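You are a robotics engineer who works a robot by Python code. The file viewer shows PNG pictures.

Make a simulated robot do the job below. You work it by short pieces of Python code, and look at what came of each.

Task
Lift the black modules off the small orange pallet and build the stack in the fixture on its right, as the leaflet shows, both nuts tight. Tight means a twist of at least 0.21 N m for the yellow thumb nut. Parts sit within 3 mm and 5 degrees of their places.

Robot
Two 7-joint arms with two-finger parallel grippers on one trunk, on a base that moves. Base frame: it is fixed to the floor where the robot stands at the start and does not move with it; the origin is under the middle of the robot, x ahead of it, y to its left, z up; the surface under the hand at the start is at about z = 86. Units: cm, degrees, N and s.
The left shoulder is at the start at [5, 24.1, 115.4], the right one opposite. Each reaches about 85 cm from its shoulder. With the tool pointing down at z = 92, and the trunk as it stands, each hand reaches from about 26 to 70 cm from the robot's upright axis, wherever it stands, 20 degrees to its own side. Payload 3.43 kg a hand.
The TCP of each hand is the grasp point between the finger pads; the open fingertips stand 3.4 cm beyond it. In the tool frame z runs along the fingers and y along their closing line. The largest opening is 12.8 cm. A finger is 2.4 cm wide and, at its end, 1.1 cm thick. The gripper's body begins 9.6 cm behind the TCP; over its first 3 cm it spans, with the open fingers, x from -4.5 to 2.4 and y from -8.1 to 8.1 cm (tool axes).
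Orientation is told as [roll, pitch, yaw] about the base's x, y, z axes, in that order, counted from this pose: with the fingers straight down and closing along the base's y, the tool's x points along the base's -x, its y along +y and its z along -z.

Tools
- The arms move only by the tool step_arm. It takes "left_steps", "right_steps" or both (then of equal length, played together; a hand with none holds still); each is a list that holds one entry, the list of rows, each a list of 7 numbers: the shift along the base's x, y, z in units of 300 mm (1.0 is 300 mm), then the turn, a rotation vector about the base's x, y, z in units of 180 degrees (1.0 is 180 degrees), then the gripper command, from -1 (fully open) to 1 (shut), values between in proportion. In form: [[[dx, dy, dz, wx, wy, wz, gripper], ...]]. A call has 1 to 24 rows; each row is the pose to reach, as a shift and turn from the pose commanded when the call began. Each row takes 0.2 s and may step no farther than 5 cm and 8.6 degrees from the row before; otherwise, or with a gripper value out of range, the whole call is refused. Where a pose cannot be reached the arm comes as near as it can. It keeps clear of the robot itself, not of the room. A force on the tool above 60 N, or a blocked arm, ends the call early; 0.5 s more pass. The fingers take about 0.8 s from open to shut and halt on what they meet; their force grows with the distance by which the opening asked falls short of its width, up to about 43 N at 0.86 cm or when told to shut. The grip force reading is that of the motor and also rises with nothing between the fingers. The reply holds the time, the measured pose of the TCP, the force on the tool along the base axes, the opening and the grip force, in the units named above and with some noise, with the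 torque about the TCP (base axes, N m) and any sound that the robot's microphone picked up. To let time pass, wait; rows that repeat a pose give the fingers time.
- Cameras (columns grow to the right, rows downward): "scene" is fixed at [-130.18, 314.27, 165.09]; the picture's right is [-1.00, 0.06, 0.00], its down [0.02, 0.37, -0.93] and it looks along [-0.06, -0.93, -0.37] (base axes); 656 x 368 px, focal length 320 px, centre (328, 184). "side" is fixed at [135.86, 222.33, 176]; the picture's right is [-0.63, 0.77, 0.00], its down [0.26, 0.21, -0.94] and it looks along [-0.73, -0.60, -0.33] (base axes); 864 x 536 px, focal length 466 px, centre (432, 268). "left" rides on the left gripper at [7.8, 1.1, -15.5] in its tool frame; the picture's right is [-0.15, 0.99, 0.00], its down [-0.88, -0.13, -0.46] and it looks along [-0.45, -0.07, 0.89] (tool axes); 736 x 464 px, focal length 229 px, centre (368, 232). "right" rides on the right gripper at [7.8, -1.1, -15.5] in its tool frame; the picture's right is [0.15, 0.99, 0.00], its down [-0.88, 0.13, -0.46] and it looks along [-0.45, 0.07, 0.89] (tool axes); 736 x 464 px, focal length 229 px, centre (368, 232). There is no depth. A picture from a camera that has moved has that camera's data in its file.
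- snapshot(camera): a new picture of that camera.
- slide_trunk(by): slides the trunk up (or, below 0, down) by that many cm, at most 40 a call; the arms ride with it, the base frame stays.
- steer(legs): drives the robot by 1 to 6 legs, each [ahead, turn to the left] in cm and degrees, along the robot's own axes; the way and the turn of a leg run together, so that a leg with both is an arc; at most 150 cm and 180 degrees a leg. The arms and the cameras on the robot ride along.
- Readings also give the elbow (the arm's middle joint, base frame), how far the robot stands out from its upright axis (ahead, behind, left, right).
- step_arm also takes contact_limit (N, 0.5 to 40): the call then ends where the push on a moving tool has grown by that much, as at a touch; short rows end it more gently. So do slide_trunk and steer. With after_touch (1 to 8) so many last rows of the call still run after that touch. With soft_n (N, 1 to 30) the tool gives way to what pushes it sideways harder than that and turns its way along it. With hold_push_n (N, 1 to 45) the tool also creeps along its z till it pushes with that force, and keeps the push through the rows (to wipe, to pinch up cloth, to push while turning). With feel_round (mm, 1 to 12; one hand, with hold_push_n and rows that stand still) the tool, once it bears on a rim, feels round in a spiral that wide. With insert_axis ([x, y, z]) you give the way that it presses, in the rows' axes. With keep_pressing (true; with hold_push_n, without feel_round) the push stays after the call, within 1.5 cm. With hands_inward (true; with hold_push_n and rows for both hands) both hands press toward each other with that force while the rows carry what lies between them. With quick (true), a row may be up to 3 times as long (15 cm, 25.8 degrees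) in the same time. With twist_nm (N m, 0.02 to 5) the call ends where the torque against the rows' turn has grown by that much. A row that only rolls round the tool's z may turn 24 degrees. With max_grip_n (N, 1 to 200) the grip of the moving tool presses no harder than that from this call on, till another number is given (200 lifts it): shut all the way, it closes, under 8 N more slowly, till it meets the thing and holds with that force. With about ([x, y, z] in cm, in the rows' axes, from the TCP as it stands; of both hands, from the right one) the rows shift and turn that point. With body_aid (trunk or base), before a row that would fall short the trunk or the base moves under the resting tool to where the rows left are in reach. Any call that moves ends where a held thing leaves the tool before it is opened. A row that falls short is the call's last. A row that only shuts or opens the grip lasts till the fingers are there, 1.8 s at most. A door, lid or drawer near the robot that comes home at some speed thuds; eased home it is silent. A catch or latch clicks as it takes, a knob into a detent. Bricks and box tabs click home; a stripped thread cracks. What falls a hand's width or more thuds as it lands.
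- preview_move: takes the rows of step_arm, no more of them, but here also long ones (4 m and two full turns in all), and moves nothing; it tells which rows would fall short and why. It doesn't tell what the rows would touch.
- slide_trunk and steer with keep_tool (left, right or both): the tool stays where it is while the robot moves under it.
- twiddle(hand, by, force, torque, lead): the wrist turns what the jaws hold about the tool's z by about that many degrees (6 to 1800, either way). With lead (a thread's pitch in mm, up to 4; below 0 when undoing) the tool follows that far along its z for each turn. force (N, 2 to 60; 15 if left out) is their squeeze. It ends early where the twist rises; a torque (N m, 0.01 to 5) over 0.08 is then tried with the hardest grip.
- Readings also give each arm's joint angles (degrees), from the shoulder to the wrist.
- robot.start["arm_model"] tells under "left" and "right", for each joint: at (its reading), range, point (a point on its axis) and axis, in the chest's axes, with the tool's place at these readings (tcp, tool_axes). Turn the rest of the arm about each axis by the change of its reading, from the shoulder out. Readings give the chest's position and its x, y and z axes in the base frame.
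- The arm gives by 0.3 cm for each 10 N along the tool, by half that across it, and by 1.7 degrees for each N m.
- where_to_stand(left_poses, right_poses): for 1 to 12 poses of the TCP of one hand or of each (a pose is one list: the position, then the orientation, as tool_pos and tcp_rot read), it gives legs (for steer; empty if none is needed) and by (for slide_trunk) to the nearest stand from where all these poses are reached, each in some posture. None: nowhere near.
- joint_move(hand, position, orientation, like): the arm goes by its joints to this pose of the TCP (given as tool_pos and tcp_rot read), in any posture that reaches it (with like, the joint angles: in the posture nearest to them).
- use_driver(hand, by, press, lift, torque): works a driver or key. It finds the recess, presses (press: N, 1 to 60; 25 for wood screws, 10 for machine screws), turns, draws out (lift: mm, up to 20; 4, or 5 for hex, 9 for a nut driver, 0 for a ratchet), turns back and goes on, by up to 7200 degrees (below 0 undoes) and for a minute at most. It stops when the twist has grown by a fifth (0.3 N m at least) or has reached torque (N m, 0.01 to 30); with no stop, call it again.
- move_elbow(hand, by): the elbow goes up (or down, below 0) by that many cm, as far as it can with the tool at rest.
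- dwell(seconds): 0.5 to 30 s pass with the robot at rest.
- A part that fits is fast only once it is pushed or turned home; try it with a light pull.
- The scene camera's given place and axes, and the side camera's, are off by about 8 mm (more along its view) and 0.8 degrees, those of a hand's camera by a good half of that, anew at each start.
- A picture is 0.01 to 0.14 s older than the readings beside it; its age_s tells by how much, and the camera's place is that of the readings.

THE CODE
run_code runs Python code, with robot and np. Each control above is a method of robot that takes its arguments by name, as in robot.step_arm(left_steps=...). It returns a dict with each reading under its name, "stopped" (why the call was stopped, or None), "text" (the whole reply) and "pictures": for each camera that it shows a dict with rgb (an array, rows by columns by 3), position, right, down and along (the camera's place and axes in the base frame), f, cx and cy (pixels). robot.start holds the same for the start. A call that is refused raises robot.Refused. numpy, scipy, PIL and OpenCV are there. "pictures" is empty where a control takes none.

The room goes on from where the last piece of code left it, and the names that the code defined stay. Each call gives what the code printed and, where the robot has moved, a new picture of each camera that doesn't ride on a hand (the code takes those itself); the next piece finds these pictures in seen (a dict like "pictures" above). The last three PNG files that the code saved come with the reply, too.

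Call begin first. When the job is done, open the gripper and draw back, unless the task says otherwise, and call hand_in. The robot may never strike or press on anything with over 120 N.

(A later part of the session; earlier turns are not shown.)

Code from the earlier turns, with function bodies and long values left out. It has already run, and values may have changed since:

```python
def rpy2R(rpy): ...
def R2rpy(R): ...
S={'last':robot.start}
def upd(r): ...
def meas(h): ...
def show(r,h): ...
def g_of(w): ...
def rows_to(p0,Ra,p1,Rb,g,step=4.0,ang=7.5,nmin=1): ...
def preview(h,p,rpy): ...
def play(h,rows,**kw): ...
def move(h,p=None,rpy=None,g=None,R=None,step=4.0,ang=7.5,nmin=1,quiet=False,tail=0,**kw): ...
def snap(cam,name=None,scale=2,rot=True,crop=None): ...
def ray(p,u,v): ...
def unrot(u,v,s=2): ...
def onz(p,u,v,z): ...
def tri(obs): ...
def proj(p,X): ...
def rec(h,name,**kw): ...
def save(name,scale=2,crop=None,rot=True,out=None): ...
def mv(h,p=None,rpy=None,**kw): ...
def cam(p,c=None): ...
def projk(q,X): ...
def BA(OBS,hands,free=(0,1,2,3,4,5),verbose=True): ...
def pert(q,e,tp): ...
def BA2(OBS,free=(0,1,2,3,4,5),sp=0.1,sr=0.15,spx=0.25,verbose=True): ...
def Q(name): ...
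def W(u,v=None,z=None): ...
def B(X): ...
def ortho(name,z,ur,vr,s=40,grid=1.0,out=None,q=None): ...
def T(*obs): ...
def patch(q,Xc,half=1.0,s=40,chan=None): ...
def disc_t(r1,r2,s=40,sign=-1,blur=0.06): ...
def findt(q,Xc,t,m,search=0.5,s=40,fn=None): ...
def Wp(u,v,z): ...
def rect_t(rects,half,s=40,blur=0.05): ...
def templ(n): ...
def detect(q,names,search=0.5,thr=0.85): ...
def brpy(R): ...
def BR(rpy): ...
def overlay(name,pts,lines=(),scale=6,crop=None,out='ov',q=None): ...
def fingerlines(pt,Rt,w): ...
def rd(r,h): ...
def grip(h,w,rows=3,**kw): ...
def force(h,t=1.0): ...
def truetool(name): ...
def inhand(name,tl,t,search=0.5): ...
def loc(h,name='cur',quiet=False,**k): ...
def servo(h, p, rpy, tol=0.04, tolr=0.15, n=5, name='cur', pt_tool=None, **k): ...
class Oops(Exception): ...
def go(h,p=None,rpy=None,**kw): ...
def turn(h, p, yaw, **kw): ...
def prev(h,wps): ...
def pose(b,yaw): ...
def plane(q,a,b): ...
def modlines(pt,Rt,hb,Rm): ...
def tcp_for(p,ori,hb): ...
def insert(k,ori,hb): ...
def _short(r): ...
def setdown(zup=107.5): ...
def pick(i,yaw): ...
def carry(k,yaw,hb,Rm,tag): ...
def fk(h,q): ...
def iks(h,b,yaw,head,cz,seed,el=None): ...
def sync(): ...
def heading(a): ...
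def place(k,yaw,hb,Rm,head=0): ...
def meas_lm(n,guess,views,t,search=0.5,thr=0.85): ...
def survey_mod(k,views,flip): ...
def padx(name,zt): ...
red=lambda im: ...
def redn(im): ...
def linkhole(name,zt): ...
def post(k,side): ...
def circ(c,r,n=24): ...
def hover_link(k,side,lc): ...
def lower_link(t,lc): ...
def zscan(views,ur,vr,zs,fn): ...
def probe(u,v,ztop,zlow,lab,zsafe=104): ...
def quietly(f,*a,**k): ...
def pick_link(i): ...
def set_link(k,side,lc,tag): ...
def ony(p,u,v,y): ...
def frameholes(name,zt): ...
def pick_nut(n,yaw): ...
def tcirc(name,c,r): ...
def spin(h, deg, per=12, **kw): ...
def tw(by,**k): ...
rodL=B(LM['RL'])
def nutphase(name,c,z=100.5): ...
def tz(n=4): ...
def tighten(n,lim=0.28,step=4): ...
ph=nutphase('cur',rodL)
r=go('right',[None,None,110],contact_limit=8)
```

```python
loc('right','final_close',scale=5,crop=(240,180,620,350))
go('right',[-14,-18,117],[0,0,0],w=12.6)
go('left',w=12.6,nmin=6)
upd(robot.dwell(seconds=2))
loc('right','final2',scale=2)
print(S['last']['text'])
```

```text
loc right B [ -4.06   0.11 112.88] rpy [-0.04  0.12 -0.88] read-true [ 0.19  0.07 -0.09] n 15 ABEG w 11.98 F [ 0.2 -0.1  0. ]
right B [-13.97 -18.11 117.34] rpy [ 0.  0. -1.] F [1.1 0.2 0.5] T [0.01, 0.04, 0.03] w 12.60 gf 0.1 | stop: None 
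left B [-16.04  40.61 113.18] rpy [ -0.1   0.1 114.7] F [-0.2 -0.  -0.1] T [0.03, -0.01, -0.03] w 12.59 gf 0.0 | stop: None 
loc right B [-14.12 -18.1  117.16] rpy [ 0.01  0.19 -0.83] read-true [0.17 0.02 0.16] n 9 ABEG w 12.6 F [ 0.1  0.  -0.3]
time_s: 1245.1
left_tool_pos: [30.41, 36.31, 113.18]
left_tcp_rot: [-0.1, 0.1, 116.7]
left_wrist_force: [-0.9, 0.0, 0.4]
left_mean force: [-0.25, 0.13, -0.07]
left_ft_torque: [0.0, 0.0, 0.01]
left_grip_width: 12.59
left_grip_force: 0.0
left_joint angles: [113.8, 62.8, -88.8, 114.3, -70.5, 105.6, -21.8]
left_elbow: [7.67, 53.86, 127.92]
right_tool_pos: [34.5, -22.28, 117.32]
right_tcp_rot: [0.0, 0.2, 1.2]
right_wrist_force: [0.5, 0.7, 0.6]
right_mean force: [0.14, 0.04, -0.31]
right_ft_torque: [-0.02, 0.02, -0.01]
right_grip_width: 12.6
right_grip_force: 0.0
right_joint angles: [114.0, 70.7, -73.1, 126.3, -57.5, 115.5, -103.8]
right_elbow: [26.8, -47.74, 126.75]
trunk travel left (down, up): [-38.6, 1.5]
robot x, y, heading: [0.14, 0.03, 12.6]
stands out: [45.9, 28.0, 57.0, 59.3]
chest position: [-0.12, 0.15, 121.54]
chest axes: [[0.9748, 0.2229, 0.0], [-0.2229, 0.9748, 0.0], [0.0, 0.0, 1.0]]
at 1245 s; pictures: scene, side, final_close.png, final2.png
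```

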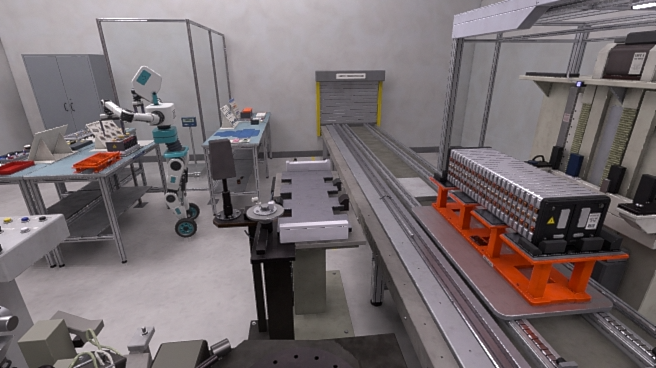

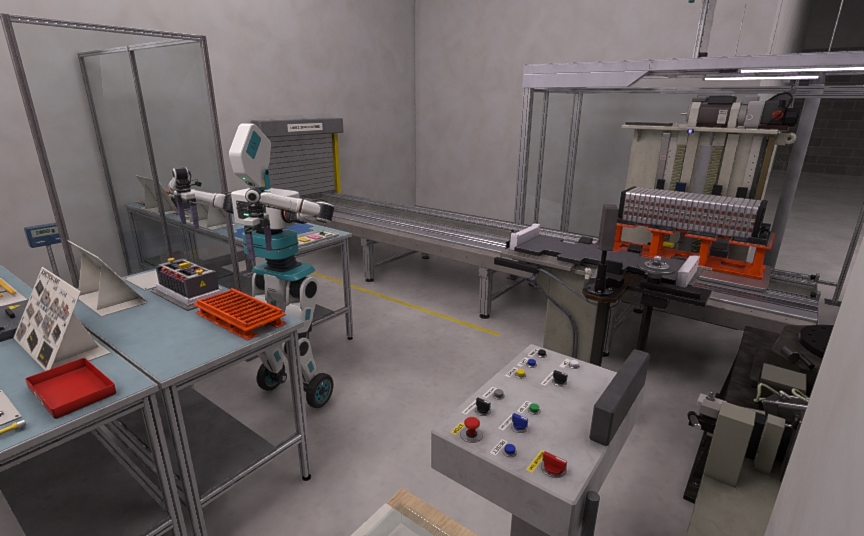

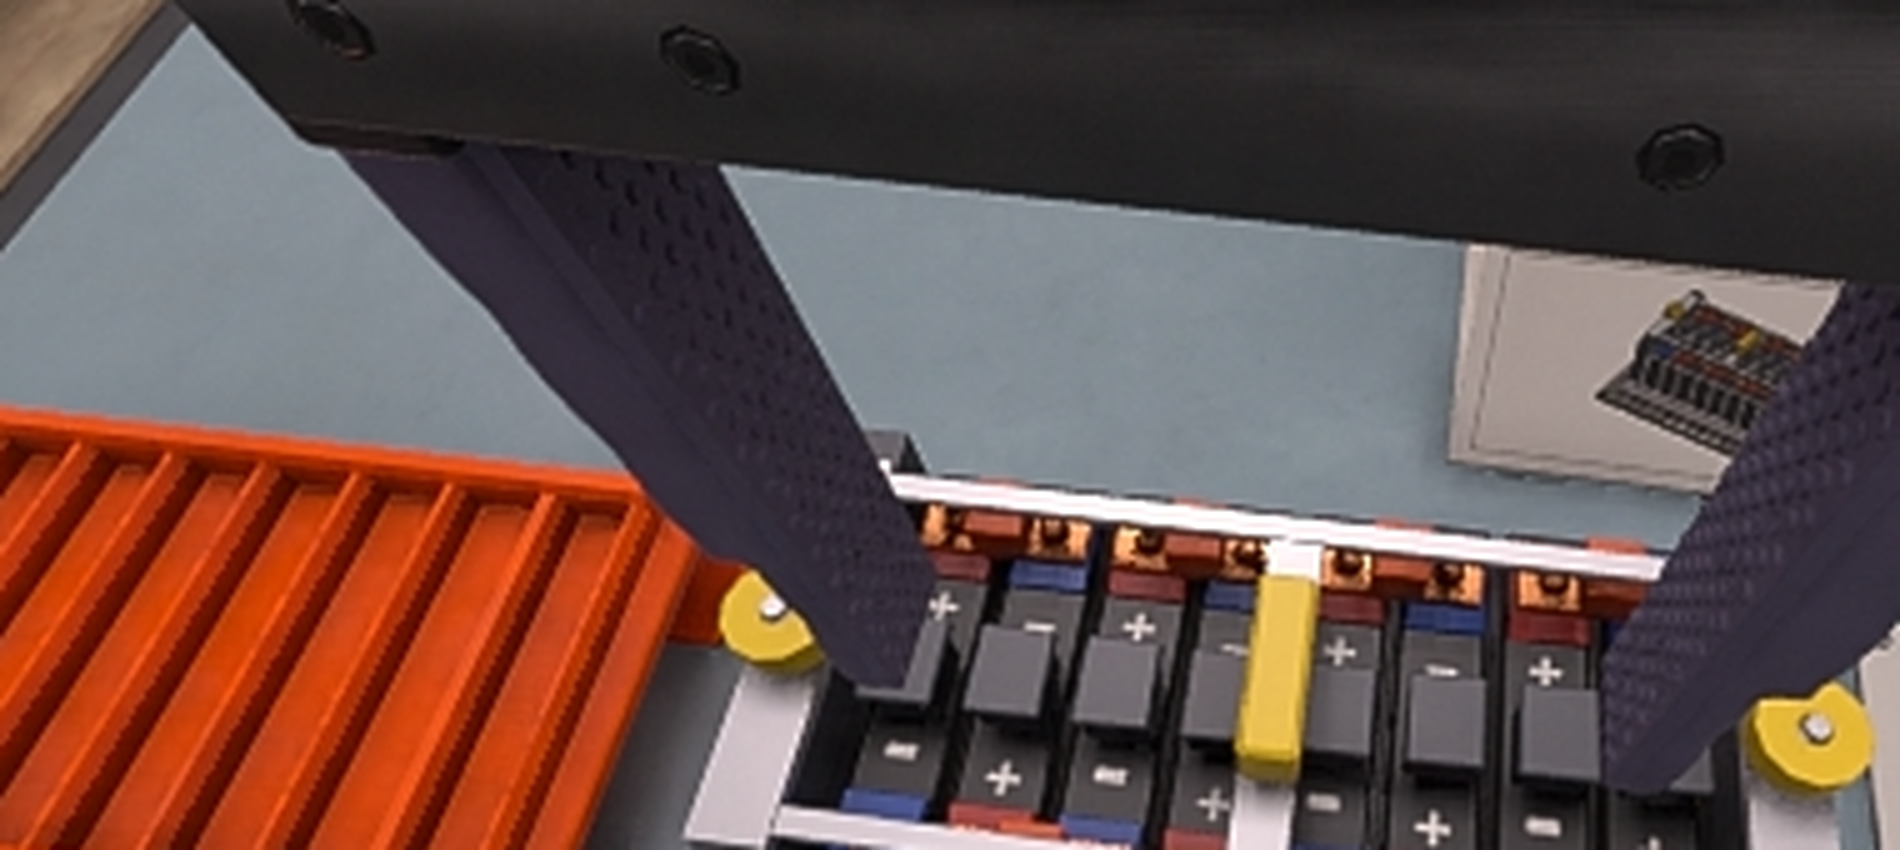

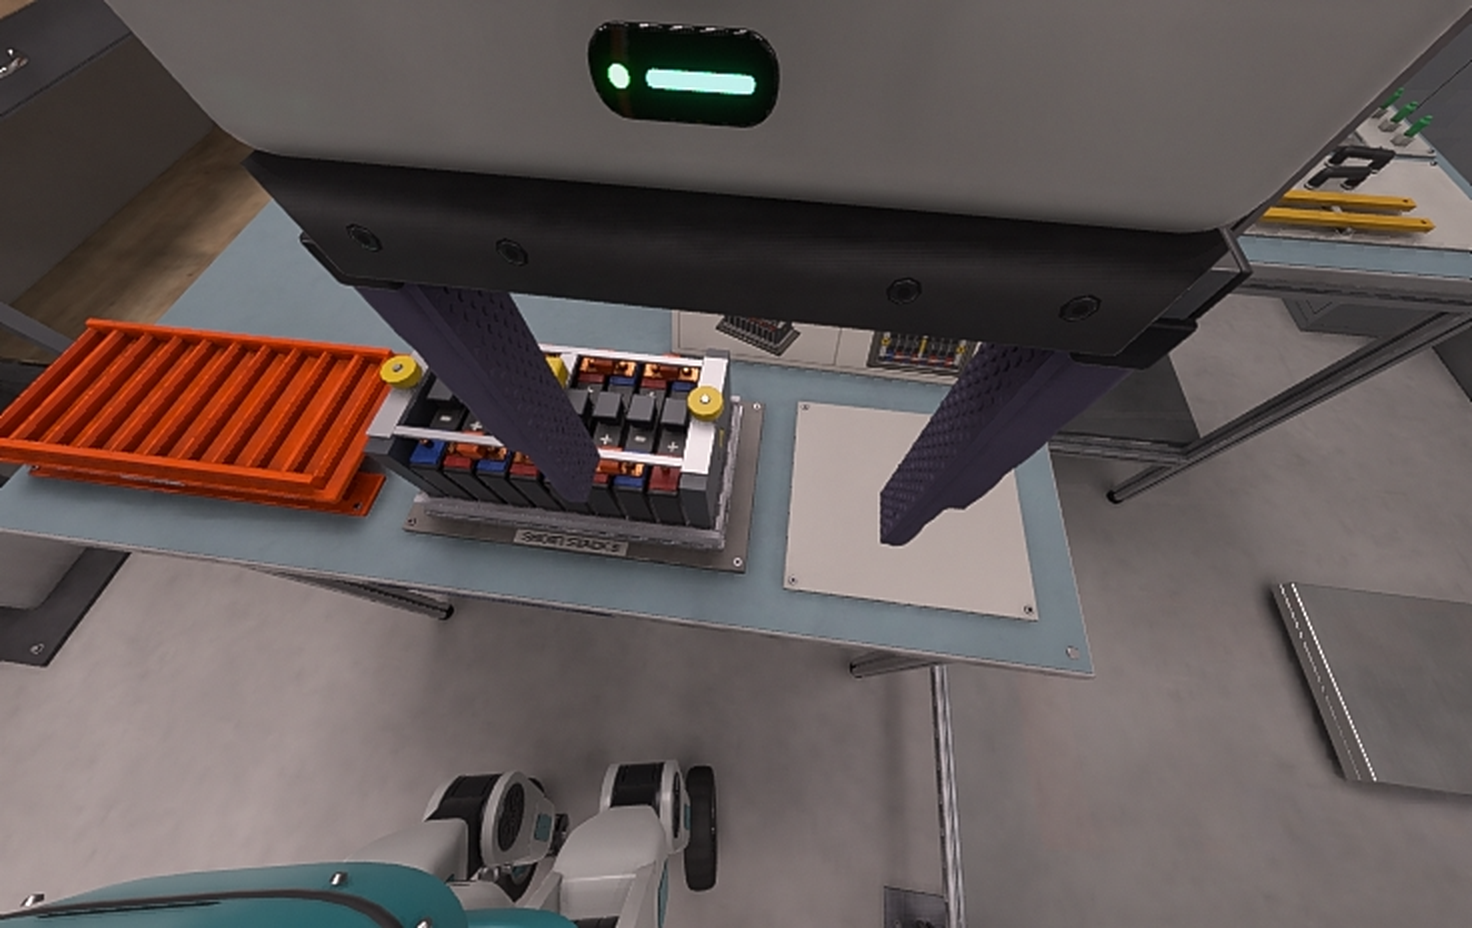

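Request:
hand_in()

```text
Handed in.
```

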